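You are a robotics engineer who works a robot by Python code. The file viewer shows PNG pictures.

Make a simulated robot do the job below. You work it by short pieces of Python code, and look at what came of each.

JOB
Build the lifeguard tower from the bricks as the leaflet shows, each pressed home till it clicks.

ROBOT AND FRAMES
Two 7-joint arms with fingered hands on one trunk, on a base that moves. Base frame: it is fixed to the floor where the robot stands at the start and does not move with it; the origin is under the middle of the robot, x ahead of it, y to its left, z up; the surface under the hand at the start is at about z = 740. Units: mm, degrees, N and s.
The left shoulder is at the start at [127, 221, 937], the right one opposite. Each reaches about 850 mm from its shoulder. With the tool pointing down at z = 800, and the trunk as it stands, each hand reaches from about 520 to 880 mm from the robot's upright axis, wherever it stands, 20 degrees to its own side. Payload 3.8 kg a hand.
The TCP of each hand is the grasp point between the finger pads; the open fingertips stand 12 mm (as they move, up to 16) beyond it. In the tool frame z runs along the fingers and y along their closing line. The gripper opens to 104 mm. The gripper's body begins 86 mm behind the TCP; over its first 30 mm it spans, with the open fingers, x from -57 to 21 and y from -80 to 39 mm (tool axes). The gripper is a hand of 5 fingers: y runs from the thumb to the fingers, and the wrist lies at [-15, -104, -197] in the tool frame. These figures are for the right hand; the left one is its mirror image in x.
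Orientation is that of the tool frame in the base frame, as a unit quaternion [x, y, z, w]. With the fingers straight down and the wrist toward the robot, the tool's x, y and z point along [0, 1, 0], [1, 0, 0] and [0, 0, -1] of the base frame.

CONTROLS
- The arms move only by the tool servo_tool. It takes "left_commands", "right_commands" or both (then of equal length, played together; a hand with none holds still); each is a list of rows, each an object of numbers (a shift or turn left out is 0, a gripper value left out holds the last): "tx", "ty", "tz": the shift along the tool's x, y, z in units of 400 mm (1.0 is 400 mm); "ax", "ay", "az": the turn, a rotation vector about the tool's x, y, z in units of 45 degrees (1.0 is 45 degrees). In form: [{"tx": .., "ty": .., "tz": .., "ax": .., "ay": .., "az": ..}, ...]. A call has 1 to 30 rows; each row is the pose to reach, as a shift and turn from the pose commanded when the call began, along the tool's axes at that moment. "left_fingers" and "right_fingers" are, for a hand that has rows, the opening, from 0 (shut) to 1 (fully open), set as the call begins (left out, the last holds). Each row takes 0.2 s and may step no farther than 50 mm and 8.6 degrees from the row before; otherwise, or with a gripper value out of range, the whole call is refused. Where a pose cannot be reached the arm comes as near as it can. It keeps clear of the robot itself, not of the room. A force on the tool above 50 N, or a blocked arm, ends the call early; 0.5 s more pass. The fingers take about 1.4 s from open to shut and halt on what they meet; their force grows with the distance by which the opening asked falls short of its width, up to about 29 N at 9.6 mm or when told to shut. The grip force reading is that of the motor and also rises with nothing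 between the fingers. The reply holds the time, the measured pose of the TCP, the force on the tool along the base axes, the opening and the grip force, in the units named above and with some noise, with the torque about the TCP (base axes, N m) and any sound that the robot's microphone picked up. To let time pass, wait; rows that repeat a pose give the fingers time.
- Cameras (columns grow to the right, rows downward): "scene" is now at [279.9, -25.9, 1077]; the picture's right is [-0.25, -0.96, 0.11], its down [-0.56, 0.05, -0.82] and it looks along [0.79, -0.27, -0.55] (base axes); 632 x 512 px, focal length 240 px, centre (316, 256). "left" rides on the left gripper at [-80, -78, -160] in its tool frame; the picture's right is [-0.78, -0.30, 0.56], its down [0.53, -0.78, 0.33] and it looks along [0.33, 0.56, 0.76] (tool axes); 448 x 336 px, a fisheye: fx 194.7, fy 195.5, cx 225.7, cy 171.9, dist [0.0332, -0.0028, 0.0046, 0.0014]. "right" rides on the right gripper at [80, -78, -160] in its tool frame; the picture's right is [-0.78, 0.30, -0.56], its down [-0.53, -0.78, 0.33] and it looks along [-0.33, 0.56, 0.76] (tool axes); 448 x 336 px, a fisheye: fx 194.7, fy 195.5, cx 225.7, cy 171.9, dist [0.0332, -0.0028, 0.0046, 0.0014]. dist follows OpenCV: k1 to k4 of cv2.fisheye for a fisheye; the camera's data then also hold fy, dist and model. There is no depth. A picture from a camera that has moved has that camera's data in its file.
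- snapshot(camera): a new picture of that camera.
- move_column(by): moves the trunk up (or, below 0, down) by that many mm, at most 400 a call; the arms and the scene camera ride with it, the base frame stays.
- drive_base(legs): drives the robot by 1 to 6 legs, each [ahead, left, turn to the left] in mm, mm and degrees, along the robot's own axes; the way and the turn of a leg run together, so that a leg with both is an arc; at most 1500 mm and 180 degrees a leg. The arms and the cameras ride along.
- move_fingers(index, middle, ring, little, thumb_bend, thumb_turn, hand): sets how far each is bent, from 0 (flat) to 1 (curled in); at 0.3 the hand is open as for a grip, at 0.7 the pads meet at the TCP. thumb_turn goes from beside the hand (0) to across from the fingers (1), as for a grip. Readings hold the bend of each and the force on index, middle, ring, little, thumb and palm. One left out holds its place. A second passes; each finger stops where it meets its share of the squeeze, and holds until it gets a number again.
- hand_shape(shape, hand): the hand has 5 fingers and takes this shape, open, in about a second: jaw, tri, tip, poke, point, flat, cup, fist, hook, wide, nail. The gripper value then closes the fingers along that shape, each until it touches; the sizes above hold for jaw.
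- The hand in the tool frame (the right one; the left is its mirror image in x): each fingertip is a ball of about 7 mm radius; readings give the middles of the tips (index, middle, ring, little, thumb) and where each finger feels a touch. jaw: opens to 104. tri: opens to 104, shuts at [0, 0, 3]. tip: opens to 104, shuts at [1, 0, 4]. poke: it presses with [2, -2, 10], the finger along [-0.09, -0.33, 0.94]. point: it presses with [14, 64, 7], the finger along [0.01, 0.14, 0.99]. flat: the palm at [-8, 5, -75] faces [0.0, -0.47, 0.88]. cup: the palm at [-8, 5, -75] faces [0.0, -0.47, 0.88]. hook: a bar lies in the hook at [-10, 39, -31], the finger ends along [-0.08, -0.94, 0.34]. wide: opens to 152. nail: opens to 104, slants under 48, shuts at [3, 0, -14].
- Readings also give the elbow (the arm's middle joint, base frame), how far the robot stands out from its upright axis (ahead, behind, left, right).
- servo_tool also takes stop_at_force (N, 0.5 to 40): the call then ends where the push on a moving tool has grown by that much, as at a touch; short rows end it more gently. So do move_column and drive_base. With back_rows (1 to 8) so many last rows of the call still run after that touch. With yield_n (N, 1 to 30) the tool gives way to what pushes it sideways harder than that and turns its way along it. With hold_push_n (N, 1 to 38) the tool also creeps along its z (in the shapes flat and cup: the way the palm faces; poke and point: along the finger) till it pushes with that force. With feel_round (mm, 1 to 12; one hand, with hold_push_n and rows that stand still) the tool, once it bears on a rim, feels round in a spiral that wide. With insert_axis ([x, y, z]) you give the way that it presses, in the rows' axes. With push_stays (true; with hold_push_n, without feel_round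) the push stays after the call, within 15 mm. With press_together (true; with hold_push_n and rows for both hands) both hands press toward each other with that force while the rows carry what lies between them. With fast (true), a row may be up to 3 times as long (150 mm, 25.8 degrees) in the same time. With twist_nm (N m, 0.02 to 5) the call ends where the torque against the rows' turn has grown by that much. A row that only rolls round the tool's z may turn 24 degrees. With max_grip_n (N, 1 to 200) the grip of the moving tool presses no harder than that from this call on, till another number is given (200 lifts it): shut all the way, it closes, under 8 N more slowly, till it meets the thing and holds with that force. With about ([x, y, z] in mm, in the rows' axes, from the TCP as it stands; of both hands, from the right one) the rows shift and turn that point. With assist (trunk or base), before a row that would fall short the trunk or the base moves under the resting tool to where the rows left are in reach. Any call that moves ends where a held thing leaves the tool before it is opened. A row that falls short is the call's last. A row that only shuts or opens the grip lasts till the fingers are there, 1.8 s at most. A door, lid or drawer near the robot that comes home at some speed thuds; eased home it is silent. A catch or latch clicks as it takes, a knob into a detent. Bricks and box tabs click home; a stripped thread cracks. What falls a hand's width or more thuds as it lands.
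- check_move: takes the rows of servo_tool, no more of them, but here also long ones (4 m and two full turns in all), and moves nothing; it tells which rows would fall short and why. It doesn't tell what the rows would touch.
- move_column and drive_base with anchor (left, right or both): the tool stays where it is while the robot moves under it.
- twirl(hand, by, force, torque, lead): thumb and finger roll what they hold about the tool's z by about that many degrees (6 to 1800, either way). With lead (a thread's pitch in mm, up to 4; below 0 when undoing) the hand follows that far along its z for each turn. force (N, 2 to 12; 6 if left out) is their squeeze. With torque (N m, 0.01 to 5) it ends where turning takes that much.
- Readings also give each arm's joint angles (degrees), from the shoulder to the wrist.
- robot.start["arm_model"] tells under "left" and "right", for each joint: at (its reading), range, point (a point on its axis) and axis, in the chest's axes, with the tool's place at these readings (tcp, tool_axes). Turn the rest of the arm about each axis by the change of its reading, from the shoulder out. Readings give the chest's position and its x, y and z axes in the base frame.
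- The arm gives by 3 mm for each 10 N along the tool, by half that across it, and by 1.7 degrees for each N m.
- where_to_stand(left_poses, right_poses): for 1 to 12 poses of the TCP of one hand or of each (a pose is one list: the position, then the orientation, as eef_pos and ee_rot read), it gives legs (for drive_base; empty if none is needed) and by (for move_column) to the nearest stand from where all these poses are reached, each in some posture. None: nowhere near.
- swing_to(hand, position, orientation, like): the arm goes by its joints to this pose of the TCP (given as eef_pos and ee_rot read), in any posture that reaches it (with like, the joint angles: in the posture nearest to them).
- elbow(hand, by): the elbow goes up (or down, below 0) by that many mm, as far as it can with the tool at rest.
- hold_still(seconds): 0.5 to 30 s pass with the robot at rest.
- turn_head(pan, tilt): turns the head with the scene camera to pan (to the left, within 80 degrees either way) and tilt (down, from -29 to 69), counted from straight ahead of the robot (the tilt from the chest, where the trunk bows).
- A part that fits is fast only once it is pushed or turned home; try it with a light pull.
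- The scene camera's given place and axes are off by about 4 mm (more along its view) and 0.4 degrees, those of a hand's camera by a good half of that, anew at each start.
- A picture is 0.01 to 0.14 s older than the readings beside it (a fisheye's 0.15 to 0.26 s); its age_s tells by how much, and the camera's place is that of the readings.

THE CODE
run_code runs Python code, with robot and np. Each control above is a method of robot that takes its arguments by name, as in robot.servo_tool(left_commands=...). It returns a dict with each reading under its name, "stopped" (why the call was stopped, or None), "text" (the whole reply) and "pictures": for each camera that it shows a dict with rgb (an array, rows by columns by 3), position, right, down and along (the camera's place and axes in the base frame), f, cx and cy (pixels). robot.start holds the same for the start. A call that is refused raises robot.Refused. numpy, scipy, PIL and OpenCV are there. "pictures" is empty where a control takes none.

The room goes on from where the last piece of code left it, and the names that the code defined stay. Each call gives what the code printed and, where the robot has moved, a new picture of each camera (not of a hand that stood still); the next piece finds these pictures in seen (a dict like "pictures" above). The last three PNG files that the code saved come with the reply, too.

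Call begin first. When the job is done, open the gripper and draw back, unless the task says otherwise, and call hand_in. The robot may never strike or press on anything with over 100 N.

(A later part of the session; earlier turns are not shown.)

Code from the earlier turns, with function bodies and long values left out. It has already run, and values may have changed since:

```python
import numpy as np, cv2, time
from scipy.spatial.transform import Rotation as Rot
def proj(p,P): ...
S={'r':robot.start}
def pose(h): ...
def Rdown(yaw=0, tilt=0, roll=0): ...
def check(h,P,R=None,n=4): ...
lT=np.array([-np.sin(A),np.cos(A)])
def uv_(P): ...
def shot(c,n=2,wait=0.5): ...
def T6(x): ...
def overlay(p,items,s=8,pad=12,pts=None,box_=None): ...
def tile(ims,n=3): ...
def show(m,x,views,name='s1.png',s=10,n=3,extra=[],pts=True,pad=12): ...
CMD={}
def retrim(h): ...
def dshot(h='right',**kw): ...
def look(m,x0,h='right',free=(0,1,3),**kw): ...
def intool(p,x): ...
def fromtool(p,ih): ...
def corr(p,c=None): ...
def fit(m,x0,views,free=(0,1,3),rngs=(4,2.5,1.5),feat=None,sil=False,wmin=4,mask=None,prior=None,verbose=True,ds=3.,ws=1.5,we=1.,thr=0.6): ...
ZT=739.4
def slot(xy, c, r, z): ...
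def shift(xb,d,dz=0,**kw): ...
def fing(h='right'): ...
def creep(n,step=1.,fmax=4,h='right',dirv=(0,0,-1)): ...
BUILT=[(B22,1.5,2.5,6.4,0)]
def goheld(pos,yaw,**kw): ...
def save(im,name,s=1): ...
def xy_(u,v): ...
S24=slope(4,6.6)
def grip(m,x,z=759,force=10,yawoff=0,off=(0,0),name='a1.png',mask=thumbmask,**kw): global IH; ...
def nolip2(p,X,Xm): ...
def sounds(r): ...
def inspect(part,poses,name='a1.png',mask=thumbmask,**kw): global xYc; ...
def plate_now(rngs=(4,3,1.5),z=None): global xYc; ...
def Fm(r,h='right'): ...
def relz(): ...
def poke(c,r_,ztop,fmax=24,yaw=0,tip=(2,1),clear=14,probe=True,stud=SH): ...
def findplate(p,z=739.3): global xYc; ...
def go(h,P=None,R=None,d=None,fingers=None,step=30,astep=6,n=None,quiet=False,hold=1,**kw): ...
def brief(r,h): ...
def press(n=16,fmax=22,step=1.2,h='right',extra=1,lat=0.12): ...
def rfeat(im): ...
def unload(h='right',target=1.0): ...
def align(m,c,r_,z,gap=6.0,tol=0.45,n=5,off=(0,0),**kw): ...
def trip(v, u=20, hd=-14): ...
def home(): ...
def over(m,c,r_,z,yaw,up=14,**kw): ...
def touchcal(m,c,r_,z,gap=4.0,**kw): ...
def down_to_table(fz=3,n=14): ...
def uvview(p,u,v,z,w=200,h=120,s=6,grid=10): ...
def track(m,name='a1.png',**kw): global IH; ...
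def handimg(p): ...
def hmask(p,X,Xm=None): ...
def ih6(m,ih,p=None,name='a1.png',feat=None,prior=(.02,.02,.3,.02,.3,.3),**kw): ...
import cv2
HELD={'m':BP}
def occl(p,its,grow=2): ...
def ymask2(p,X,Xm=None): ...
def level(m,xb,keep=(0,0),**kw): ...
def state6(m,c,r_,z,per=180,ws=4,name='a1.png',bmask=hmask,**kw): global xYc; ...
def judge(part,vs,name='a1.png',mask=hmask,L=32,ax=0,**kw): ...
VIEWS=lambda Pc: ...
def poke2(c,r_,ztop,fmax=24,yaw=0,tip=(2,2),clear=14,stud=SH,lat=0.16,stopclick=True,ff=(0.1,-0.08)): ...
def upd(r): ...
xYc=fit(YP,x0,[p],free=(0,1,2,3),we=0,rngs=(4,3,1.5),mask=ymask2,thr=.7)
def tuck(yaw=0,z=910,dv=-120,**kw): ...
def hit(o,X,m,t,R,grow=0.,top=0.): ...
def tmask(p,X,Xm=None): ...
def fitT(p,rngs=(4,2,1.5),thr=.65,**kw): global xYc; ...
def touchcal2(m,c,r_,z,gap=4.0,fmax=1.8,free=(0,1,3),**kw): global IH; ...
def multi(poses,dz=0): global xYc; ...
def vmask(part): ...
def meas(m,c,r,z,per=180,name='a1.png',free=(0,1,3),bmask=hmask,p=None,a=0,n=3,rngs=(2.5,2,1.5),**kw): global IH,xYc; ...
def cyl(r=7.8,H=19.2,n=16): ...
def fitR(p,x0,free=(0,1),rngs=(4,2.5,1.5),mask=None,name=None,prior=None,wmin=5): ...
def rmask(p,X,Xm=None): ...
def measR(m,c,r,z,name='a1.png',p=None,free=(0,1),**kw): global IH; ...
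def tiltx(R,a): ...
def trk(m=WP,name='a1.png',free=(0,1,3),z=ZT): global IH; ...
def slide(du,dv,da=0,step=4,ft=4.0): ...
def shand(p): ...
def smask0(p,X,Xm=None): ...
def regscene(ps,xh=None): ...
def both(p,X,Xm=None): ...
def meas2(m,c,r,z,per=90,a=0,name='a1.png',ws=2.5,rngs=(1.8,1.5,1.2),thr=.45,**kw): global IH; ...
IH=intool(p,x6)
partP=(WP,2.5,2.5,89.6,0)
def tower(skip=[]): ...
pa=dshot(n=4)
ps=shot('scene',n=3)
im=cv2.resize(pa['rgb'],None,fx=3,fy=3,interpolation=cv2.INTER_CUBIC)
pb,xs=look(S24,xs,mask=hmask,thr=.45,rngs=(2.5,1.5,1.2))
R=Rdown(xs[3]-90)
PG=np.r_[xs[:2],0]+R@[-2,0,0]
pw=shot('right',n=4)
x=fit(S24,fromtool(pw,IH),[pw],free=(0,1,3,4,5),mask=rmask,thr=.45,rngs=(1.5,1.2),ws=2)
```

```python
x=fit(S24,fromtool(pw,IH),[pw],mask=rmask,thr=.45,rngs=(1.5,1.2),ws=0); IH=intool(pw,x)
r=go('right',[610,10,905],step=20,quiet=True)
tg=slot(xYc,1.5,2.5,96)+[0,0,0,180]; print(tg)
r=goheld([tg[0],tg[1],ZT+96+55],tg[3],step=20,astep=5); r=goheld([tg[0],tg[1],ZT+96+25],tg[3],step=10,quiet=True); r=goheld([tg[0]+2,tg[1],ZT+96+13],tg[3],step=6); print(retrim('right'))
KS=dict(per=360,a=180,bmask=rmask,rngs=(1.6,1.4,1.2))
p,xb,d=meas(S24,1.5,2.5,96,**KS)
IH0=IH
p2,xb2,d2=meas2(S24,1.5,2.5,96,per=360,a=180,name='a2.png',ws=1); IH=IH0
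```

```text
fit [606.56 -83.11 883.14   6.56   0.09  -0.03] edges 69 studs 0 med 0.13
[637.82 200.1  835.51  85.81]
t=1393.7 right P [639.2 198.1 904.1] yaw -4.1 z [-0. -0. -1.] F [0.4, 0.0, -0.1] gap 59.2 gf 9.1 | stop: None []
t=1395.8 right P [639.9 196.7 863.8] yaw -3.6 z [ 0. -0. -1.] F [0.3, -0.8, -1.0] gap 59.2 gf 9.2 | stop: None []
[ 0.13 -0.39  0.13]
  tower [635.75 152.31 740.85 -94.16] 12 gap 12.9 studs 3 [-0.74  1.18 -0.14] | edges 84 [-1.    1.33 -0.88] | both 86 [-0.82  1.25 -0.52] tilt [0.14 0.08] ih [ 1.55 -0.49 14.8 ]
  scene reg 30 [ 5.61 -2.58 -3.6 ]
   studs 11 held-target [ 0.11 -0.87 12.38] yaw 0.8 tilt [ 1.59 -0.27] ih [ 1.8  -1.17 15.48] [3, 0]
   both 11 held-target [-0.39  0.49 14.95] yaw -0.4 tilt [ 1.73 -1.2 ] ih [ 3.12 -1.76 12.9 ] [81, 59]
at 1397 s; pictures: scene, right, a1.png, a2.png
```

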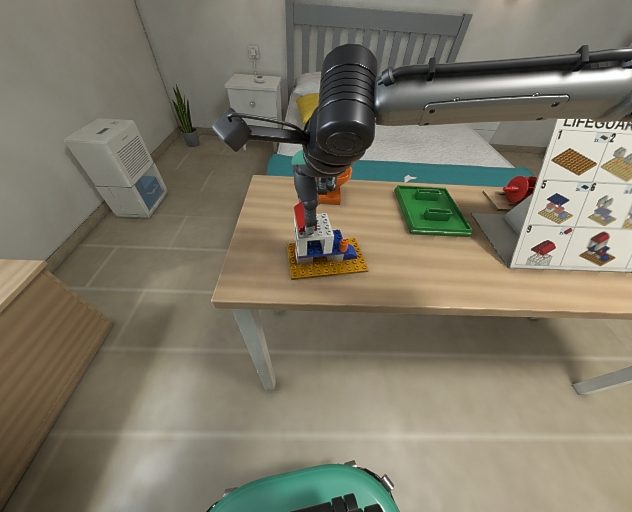

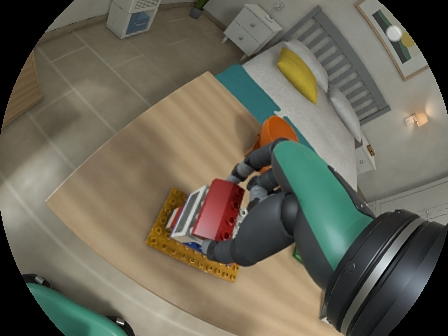

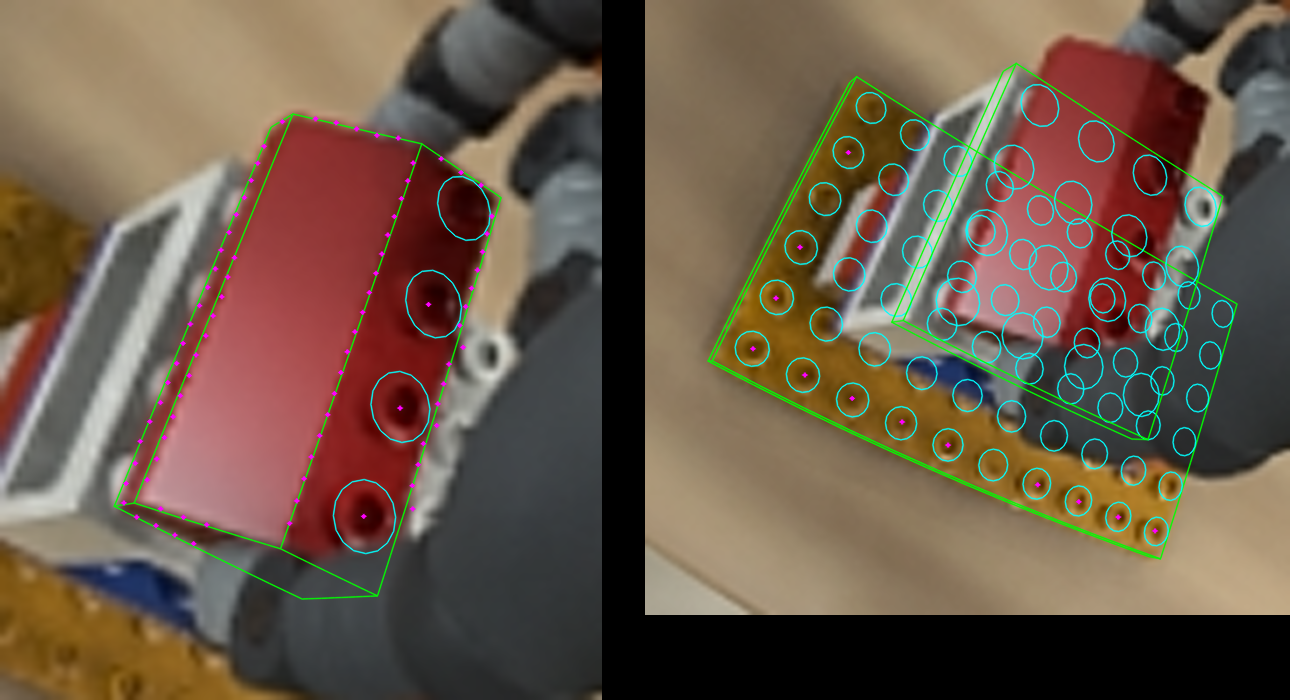

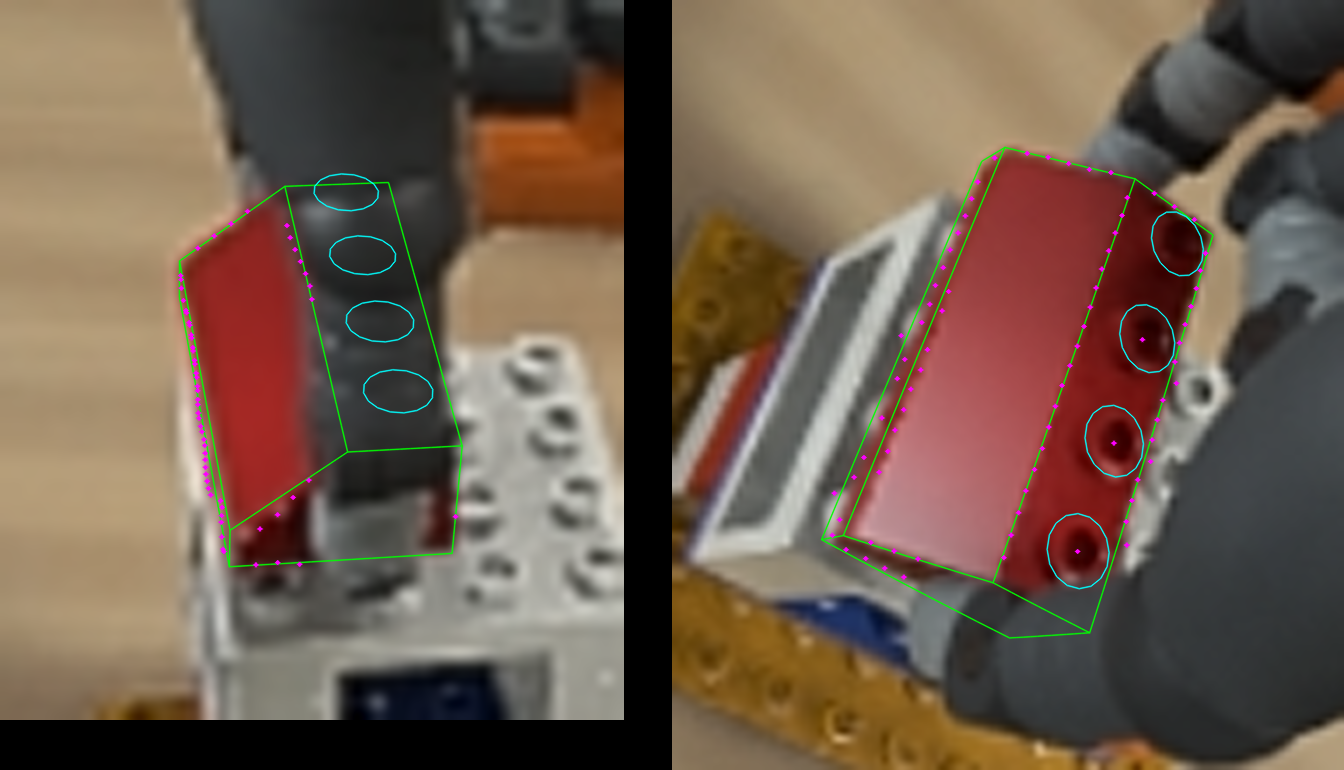

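```python
measure=meas
shift(xb,d+[3.5,0,0,0],dz=0,quiet=True,step=8)
touchcal2(S24,1.5,2.5,96,**KS); fing()
p,xb,d=align(S24,1.5,2.5,96,gap=6,tol=0.55,off=(0.2,-0.2),**KS)
go('right',d=[d[0]*.6,d[1]*.6,-1],n=2,quiet=True)
r=creep(9,step=0.8,fmax=3.5)
p,xb,d=meas(S24,1.5,2.5,96,**KS)
```

```text
tower [635.28 152.1  740.52 -94.19] 12 gap 12.2 studs 3 [-3.23 -0.03  0.01] | edges 83 [-3.38  0.17 -0.33] | both 86 [-3.28  0.1  -0.19] tilt [0.11 0.07] ih [ 1.68 -0.45 14.8 ]
  z 856.8 meas 857.6 F [0.46 0.08 0.  ] M [0.03, 0.0, 0.02] gap 58.6 []
  z 856.0 meas 855.0 F [-0.11 -0.19  0.02] M [-0.01, 0.0, -0.03] gap 58.2 []
  z 855.2 meas 855.2 F [-0.2   0.02  0.04] M [0.03, -0.02, 0.03] gap 58.3 []
  z 854.4 meas 852.8 F [ 0.22  0.21 -0.25] M [0.0, -0.01, -0.03] gap 58.3 []
  z 853.6 meas 854.3 F [-0.12 -0.14  0.32] M [0.01, 0.0, -0.02] gap 58.1 []
  z 852.8 meas 854.2 F [-0.07  0.38  1.  ] M [-0.03, -0.04, 0.0] gap 58.1 []
  z 852.0 meas 853.9 F [0.44 0.41 2.9 ] M [0.01, -0.04, 0.01] gap 58.1 []
  tower [634.78 152.02 741.3  -94.22] 14 gap 3.1 studs 3 [-3.64 -1.28 -0.29] | edges 81 [-4.12 -0.67  0.02] | both 82 [-3.95 -0.75  0.19] tilt [-0.04  0.01] ih [ 1.72 -0.32 14.8 ]
  tower [634.78 152.02 741.3  -94.21] 14 gap 4.0 studs 3 [-3.38 -1.69  0.19] | edges 80 [-3.74 -1.08 -0.02] | both 81 [-3.58 -1.24  0.32] tilt [-0.04  0.01] ih [ 2.18 -0.73 13.88]
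gap 59.2 gf 9.6 tips [[0.1, 34.7, 3.7], [-9.2, -2.4, -59.7], [-1.5, -39.7, 3.4]] ff [8.6, 0.1, 0.0, 0.0, 8.7, 0.0] touch [[-0.6, 30.3, 3.3], None, None, None, [-1.0, -33.0, 3.3]]
  tower [633.85 152.48 741.19 -94.11] 12 gap 6.9 studs 3 [-4.54 -0.53  0.39] | edges 83 [-4.34 -0.49 -0.23] | both 86 [-4.44 -0.51 -0.17] tilt [0.09 0.05] ih [ 2.22 -1.15 13.88]
  tower [633.63 153.66 739.62 -94.12] 14 gap 5.5 studs 1 [ 0.66 -0.64  0.29] | edges 79 [ 0.68 -0.4   0.56] | both 81 [ 0.63 -0.42  0.6 ] tilt [0.09 0.06] ih [ 2.69 -1.37 13.87]
  tower [634.99 152.55 740.08 -94.16] 12 gap 6.6 studs 3 [0.28 0.15 0.15] | edges 68 [0.69 0.41 0.08] | both 73 [ 0.54  0.36 -0.02] tilt [0.09 0.06] ih [ 2.52 -1.3  13.87]
  tower [634.99 152.84 740.04 -94.05] 12 gap 5.7 studs 2 [ 0.28  0.8  -0.  ] | edges 64 [0.5  1.26 0.  ] | both 68 [0.36 1.22 0.02] tilt [ 0.11 -0.05] ih [ 2.5  -1.29 13.87]
  tower [633.94 153.67 739.18 -94.27] 14 gap 7.2 studs 3 [-0.96 -0.09 -0.09] | edges 74 [-0.63  0.13 -1.37] | both 78 [-0.82  0.08 -1.13] tilt [ 0.09 -0.02] ih [ 1.91 -1.03 13.87]
  z 854.5 meas 854.7 F [-0.25  0.36  0.07] M [0.03, 0.03, 0.04] gap 58.3 []
  z 853.7 meas 853.2 F [0.67 0.05 1.87] M [0.02, -0.01, 0.0] gap 58.3 []
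  z 852.9 meas 853.0 F [ 0.01 -0.05  3.03] M [-0.01, 0.02, -0.01] gap 58.4 []
  z 852.1 meas 852.7 F [-0.37 -0.16  4.11] M [0.01, 0.01, -0.02] gap 58.3 []
  tower [634.82 153.46 739.94 -94.23] 12 gap 3.5 studs 3 [-1.12 -0.82 -1.2 ] | edges 77 [-1.42 -0.03 -0.47] | both 78 [-1.41 -0.15 -0.27] tilt [0.   0.03] ih [ 1.66 -0.69 13.88]
at 1418 s; pictures: scene, right, a1.png
```

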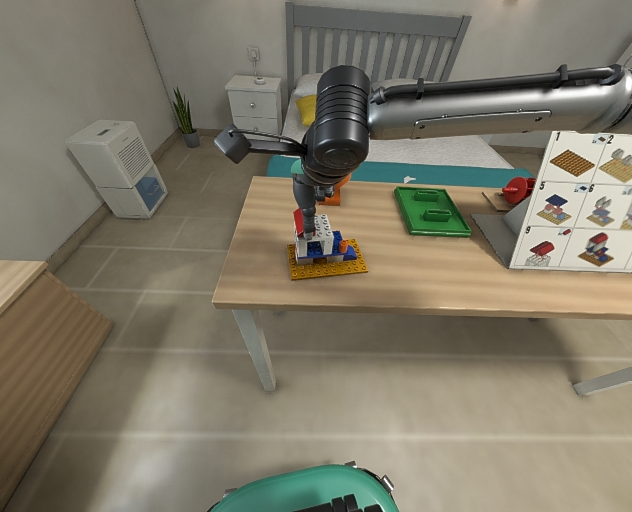

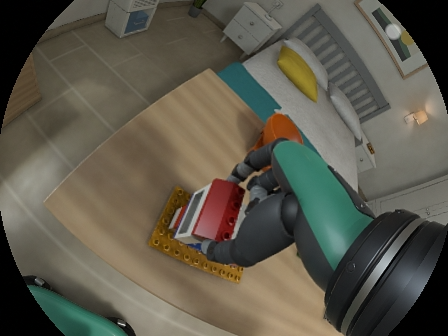

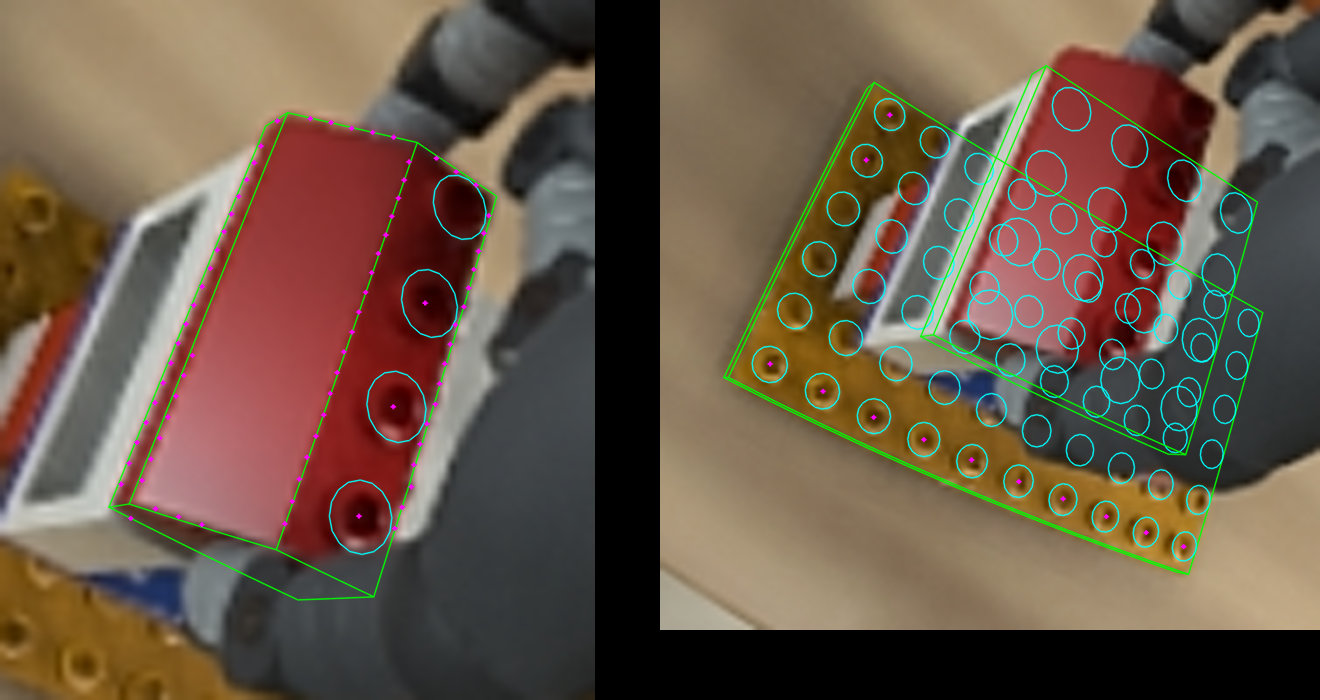

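```python
r=go('right',d=[0,0,1.2],quiet=True,hold=2); print(Fm(r))
for i in range(3):
    r=go('right',d=[-0.6,0,0],quiet=True,hold=2); print(Fm(r),pose('right')[0])
    p,xb,d=meas(S24,1.5,2.5,96,**KS)
    if d[0]>-0.55: break
r=creep(3,step=0.8,fmax=4.5)
p,xb,d=meas(S24,1.5,2.5,96,**KS)
```

```text
[-0.16 -0.19  2.06]
[0.71 0.53 1.25] [638.4 198.6 853.9]
  tower [634.8  153.25 738.89 -94.13] 14 gap 4.4 studs 2 [-0.2  -0.26 -0.11] | edges 79 [-0.09 -0.1  -0.09] | both 81 [-0.14 -0.11 -0.02] tilt [-0.02  0.04] ih [ 2.12 -0.98 13.87]
  z 852.5 meas 853.7 F [-0.07 -0.13  2.22] M [0.03, -0.04, 0.05] gap 58.3 []
  z 851.7 meas 853.4 F [-0.47 -0.68  4.41] M [-0.01, -0.02, 0.03] gap 58.3 []
  z 850.9 meas 853.2 F [ 0.53 -1.45  4.72] M [-0.04, -0.03, 0.01] gap 58.2 []
  tower [633.1  153.66 739.74 -94.11] 13 gap 3.2 studs 3 [-0.62 -0.08 -0.04] | edges 81 [-0.69  0.28 -0.24] | both 83 [-0.69  0.23 -0.17] tilt [0.02 0.05] ih [ 1.18 -0.62 13.88]
at 1423 s; pictures: scene, a1.png
```

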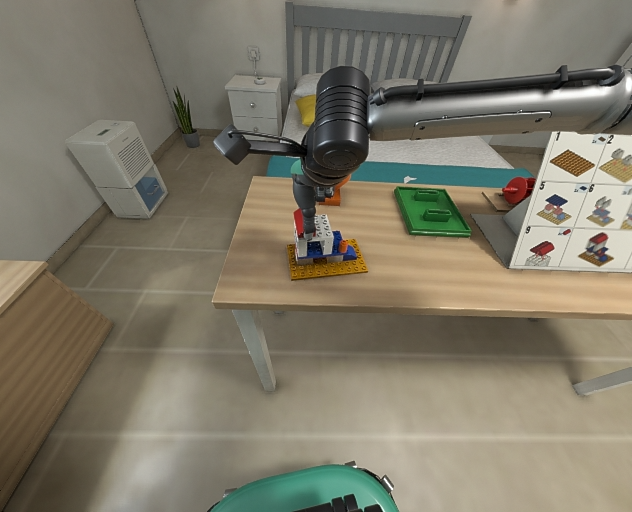

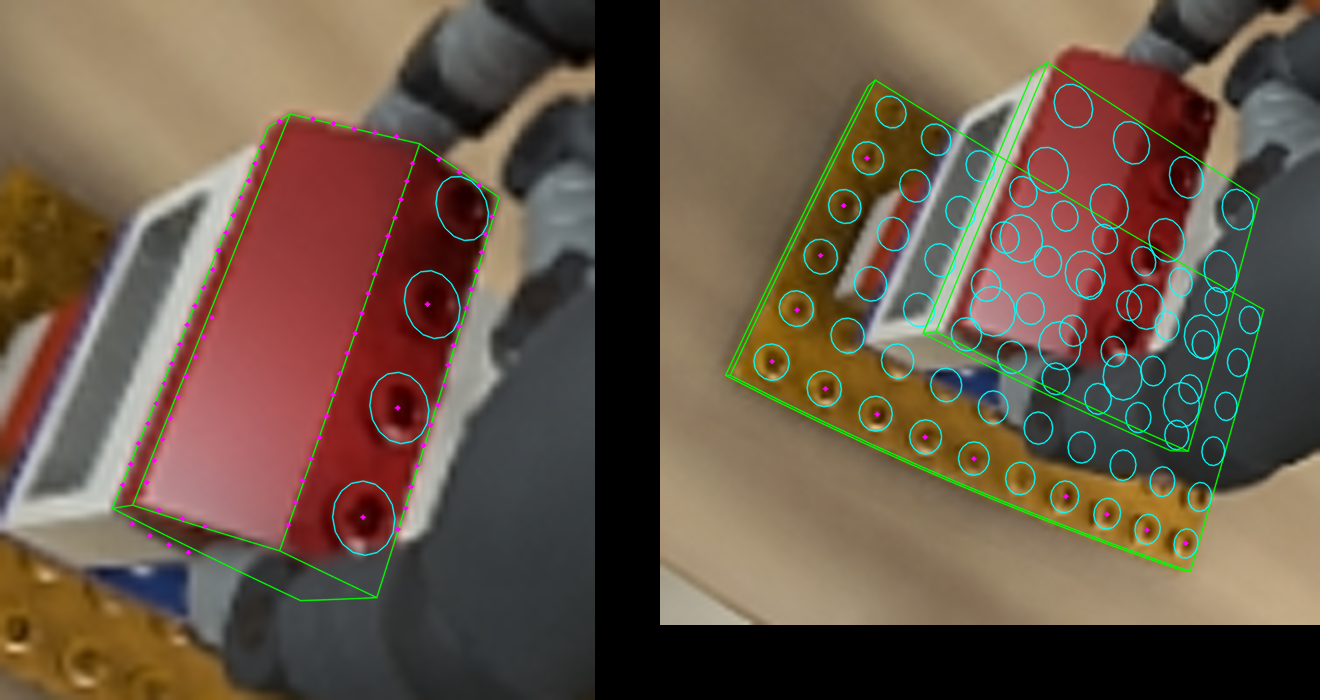

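```python
r=go('right',fingers=0.0,max_grip_n=18,hold=3,quiet=True); fing()
c=press(n=8,fmax=13,step=1.3); fing()
p,xb,d=meas(S24,1.5,2.5,96,**KS)
```

```text
gap 56.7 gf 18.0 tips [[0.3, 33.5, 4.5], [-8.4, -1.6, -58.1], [-0.7, -37.9, 3.4]] ff [17.3, 0.0, 0.0, 0.0, 17.1, 0.1] touch [[-0.6, 29.7, 3.9], None, None, None, [-1.2, -33.2, 3.0]]
  z 849.6 meas 853.1 F [ 0.62 -0.81  6.44] M [0.02, 0.06, -0.01] gap 56.7 []
  z 848.3 meas 852.9 F [-0.38 -0.85  7.1 ] M [-0.01, 0.04, 0.02] gap 56.7 []
  z 847.0 meas 852.7 F [ 0.77 -0.43  9.69] M [0.04, 0.05, 0.05] gap 56.6 []
  z 845.7 meas 852.9 F [-1.12 -0.94 11.08] M [0.0, 0.1, 0.05] gap 56.6 []
  z 844.4 meas 852.8 F [-1.58 -1.53 13.13] M [-0.01, 0.11, 0.03] gap 56.6 []
gap 56.6 gf 18.3 tips [[-0.5, 33.1, 3.4], [-8.8, -2.2, -59.2], [-0.2, -37.6, 3.0]] ff [17.4, 0.0, 0.1, 0.0, 18.5, 0.1] touch [[0.2, 30.1, 3.4], None, None, None, [-1.1, -32.4, 2.5]]
  tower [633.93 152.79 740.17 -94.2 ] 13 gap 2.7 studs 3 [-0.62 -0.11 -0.3 ] | edges 78 [-0.95  0.28 -0.82] | both 82 [-0.74  0.21 -0.75] tilt [-0.27 -0.1 ] ih [ 1.52 -0.25 13.88]
at 1428 s; pictures: scene, a1.png
```

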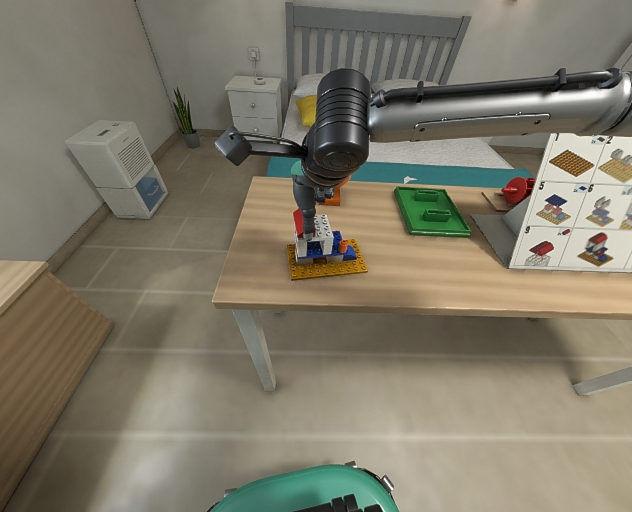

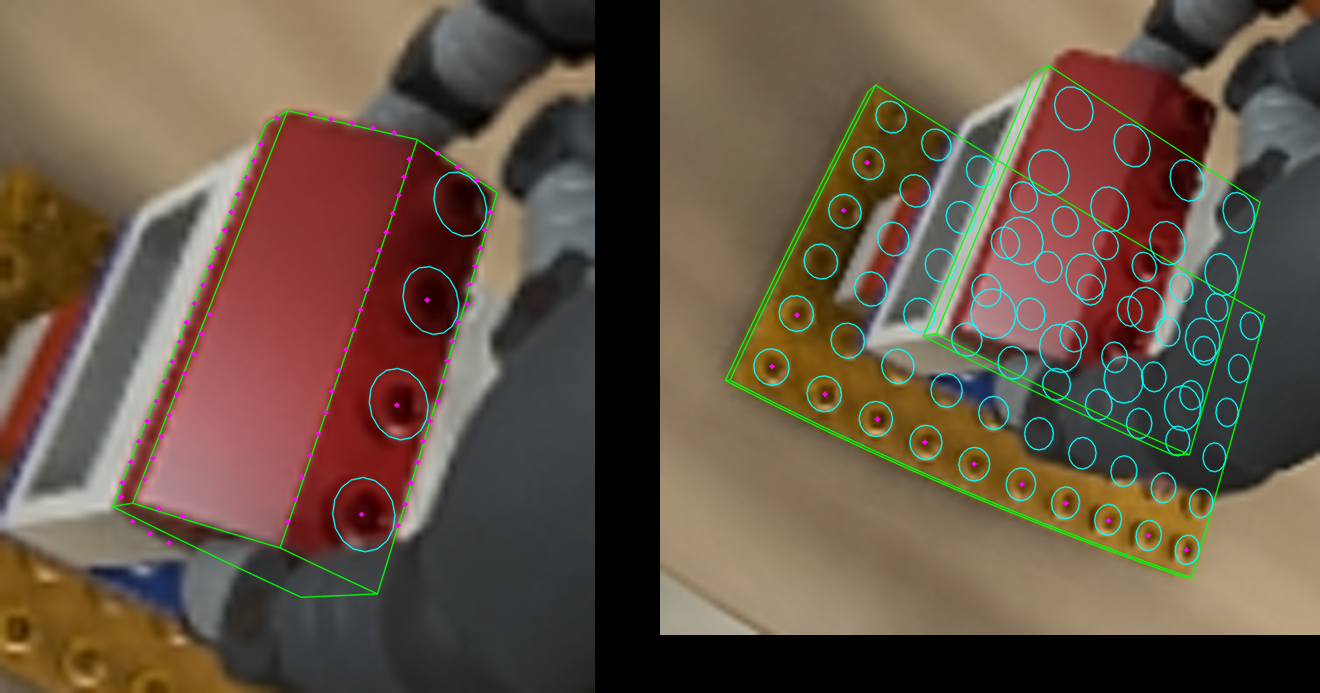

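```python
r=go('right',fingers=0.0,max_grip_n=25,hold=3,quiet=True); fing()
c=press(n=18,fmax=29,step=1.5); fing()
p,xb,d=meas(S24,1.5,2.5,96,**KS)
```

```text
gap 53.5 gf 25.6 tips [[-2.3, 34.4, 3.6], [-8.8, -2.2, -59.2], [0.3, -38.2, 2.6]] ff [24.6, 0.0, 0.0, 0.0, 25.3, 0.0] touch [[-2.1, 30.1, 4.1], None, None, None, [1.1, -32.5, 3.0]]
  z 842.9 meas 852.3 F [-1.34 -1.46 14.99] M [-0.02, 0.2, -0.01] gap 53.5 []
  z 841.4 meas 852.2 F [-0.79 -0.43 16.28] M [0.01, 0.21, -0.07] gap 53.5 []
  z 839.9 meas 850.6 F [-0.7   0.64 18.78] M [0.03, 0.2, -0.09] gap 53.3 []
  z 838.4 meas 851.4 F [-0.8  -0.7  21.55] M [0.0, 0.13, -0.03] gap 53.0 []
  z 836.9 meas 851.2 F [-1.36 -1.17 24.57] M [0.0, 0.22, -0.02] gap 53.0 []
  z 835.4 meas 851.0 F [-1.57 -0.85 26.4 ] M [-0.02, 0.14, -0.07] gap 52.9 []
  z 833.9 meas 850.5 F [-1.27 -1.95 28.54] M [0.01, 0.14, -0.08] gap 52.9 []
  z 832.4 meas 850.1 F [-0.96 -0.23 29.69] M [0.01, 0.11, -0.12] gap 52.9 []
gap 52.9 gf 25.0 tips [[-0.7, 33.9, 4.0], [-8.8, -2.2, -59.2], [0.3, -38.1, 2.1]] ff [24.9, 0.0, 0.0, 0.0, 26.1, 0.0] touch [[-0.8, 29.6, 4.2], None, None, None, [-0.2, -33.1, 2.0]]
  tower [634.57 152.8  741.08 -94.17] 14 gap -0.4 studs 3 [-2.1   0.98 -0.53] | edges 78 [-2.54  1.47  1.01] | both 80 [-2.33  1.44  1.01] tilt [-0.76 -0.31] ih [-0.02  0.84 13.89]
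at 1435 s; pictures: scene, right, a1.png
```

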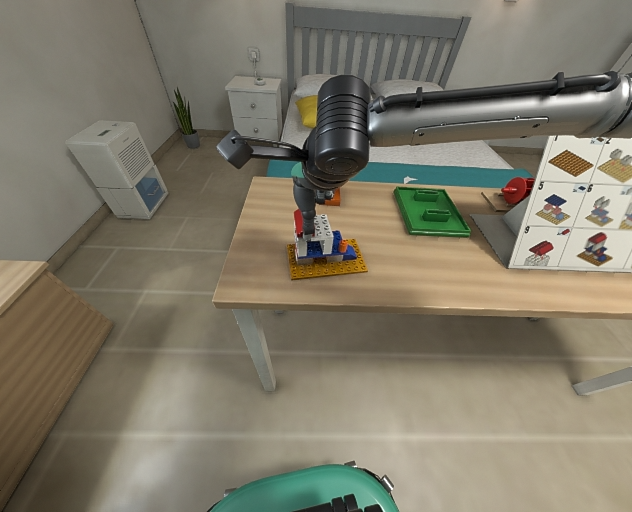

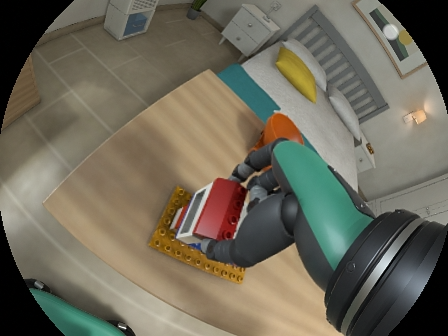

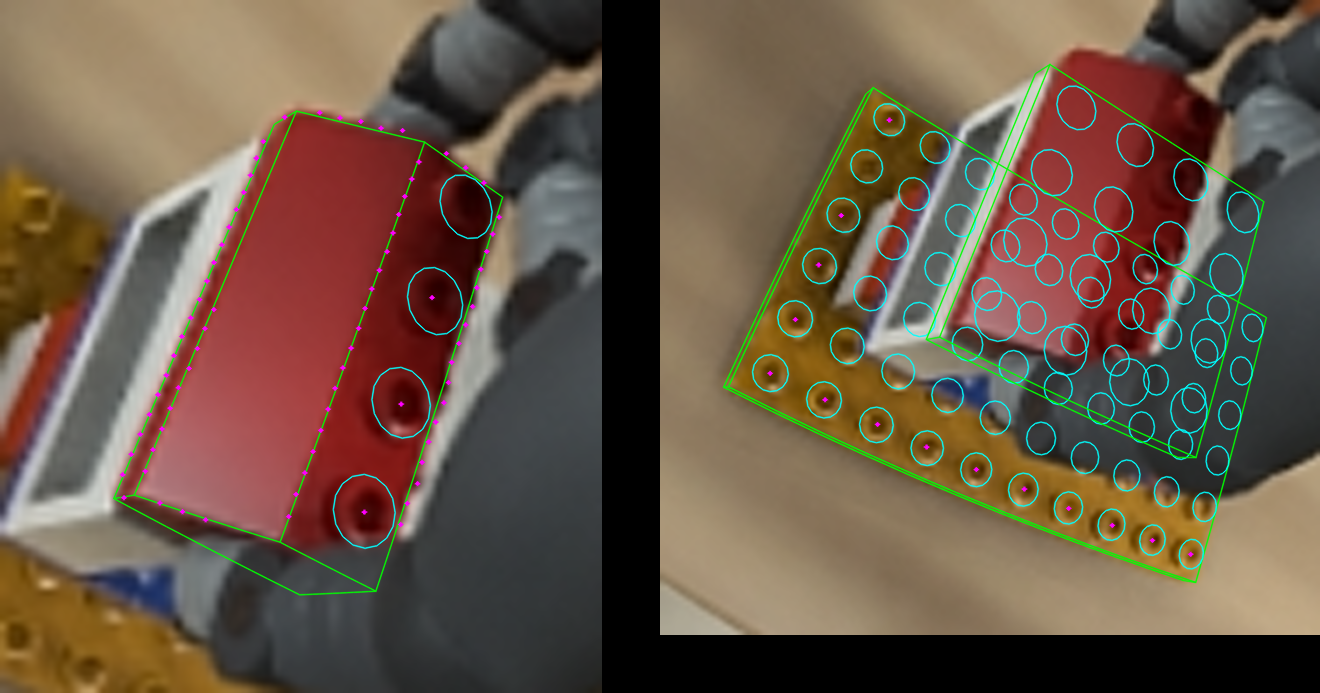

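```python
unload(target=1.5)
r=go('right',fingers=0.0,max_grip_n=9,hold=3,quiet=True); unload(target=0.8)
r=go('right',fingers=0.64,hold=4,quiet=True); r=go('right',fingers=0.82,hold=3,quiet=True); fing()
r=go('right',d=[0,0,40],step=8,quiet=True); HELD['m']=None
partS1=(S24,1.5,2.5,96,180); Pc=slot(xYc,1.5,2.5,115)[:3]; BUILT.append(partS1); LOOSE=[partS1[1:]]
vs=multi(VIEWS(Pc-[0,0,5])); x=judge(partS1,vs,mask=vmask(partS1),L=24,ax=1)
```

```text
unloaded [0.16 0.03 0.83] []
unloaded [0.14 0.03 1.36] []
gap 86.1 gf 0.1 tips [[-0.3, 48.6, 3.4], [-9.1, -3.8, -47.1], [-0.2, -50.7, 2.7]] ff [0.0, 0.1, 0.1, 0.0, 0.0, 0.0] touch None
  tower [630.85 154.21 740.3  -94.58] 8
  tower [632.51 153.17 740.91 -95.24] 12
  tower [630.8  150.48 738.74 -95.15] 26
   studs off [ 0.08 -0.37  4.09 -0.51] [1.47 0.38] 11 end gaps [3.5, 4.7]
   edges off [ 0.46  0.03  4.57 -0.29] [ 1.18 -1.48] 272 end gaps [4.1, 5.1]
   all off [ 0.3  -0.01  4.46 -0.44] [ 1.08 -0.78] 282 end gaps [4.0, 4.9]
at 1450 s; pictures: scene, right, left, a1.png
```

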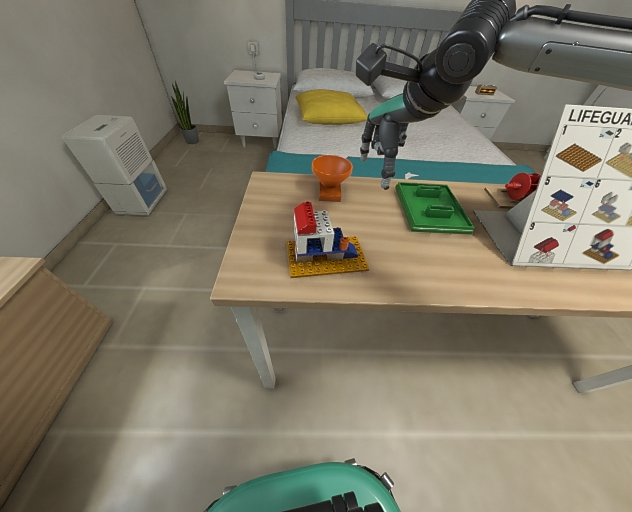

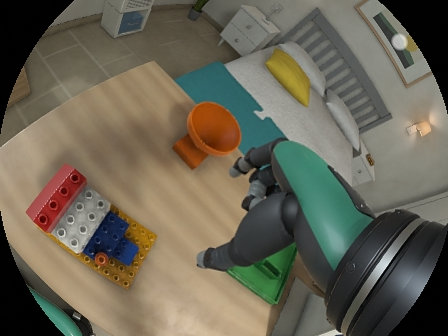

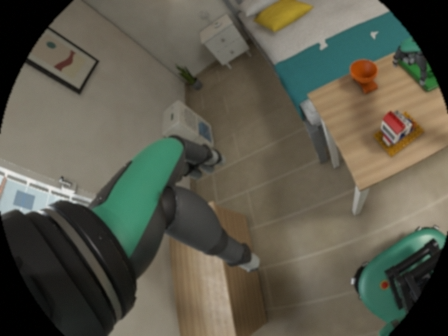

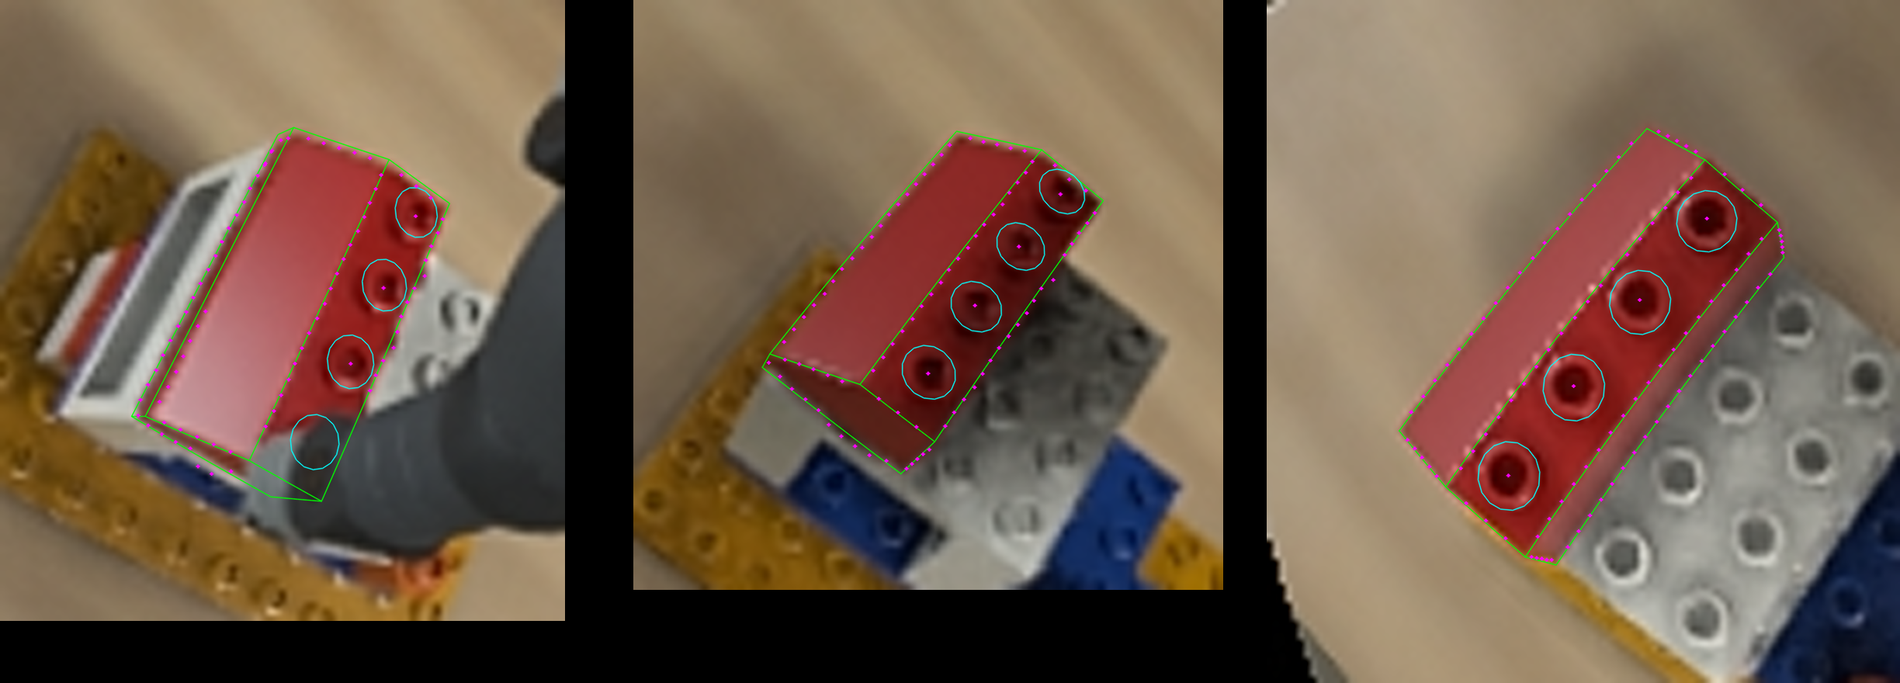

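```python
def multi(poses,dz=0):
    global xYc
    vs=[];ref=None
    for P,R in poses:
        r=go('right',P,R,quiet=True); pp=dshot(n=4); ns=fitT(pp,rngs=(5,3,2,1.5),thr=.58); xx=xYc.copy(); print('  tower',xx[:4],ns)
        if ref is None: ref=xx
        Rz=Rot.from_euler('z',ref[3]-xx[3],degrees=True).as_matrix()
        o=dict(corr(pp)); o['position']=Rz@(o['position']-xx[:3])+ref[:3]
        for k in ('right','down','along'): o[k]=Rz@np.array(o[k])
        o['raw']=pp; o['reg']=(Rz,xx[:3],ref[:3]); vs.append(o)
    xYc=ref; return vs
def hmaskv(p,X,Xm=None):
    uv=np.round(proj(p,X)).astype(int); m=handimg(p['raw']); ok=(uv[:,0]>=0)&(uv[:,0]<448)&(uv[:,1]>=0)&(uv[:,1]<336)
    return ok&(m[np.clip(uv[:,1],0,335),np.clip(uv[:,0],0,447)]==0)
V2=lambda Pc:[(Pc+[60,-140,40],Rdown(0)),(Pc+[20,-80,35],Rdown(0)),(Pc+[-55,-70,30],Rdown(0)),(Pc+[-20,-120,5],Rdown(45)),(Pc+[30,-130,-5],Rdown(75))]
for P,R in V2(Pc): print(check('right',P,R).split('\n')[0])
vs=multi(V2(Pc)); x=judge(partS1,vs,mask=vmask(partS1),L=24,ax=1)
x=judge(partP,vs,mask=vmask(partP),L=24,name='a2.png')
```

```text
every row is in reach
every row is in reach
every row is in reach
every row is in reach
every row is in reach
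  tower [631.07 151.5  738.4  -95.28] 28
  tower [631.97 154.76 739.55 -95.08] 24
  tower [630.82 153.79 741.03 -95.05] 28
  tower [631.96 153.65 740.28 -95.2 ] 28
  tower [630.69 152.93 740.13 -95.09] 33
   studs off [ 0.26 -0.19  2.98  0.6 ] [1.04 0.32] 20 end gaps [2.5, 3.4]
   edges off [ 0.2  -0.09  3.45  0.07] [ 1.09 -0.12] 484 end gaps [3.0, 3.9]
   all off [0.18 0.01 3.29 0.35] [ 1.18 -0.19] 503 end gaps [2.8, 3.8]
   studs off [-0.03 -0.49 -0.18  0.32] [-0.21 -0.66] 39 end gaps [-0.5, 0.1]
   edges off [-0.1  -0.35  0.    0.15] [-1.41  0.47] 276 end gaps [0.2, -0.2]
   all off [-0.04 -0.32  0.08  0.24] [-0.64  0.25] 329 end gaps [0.2, -0.0]
at 1459 s; pictures: scene, right, a1.png, a2.png
```

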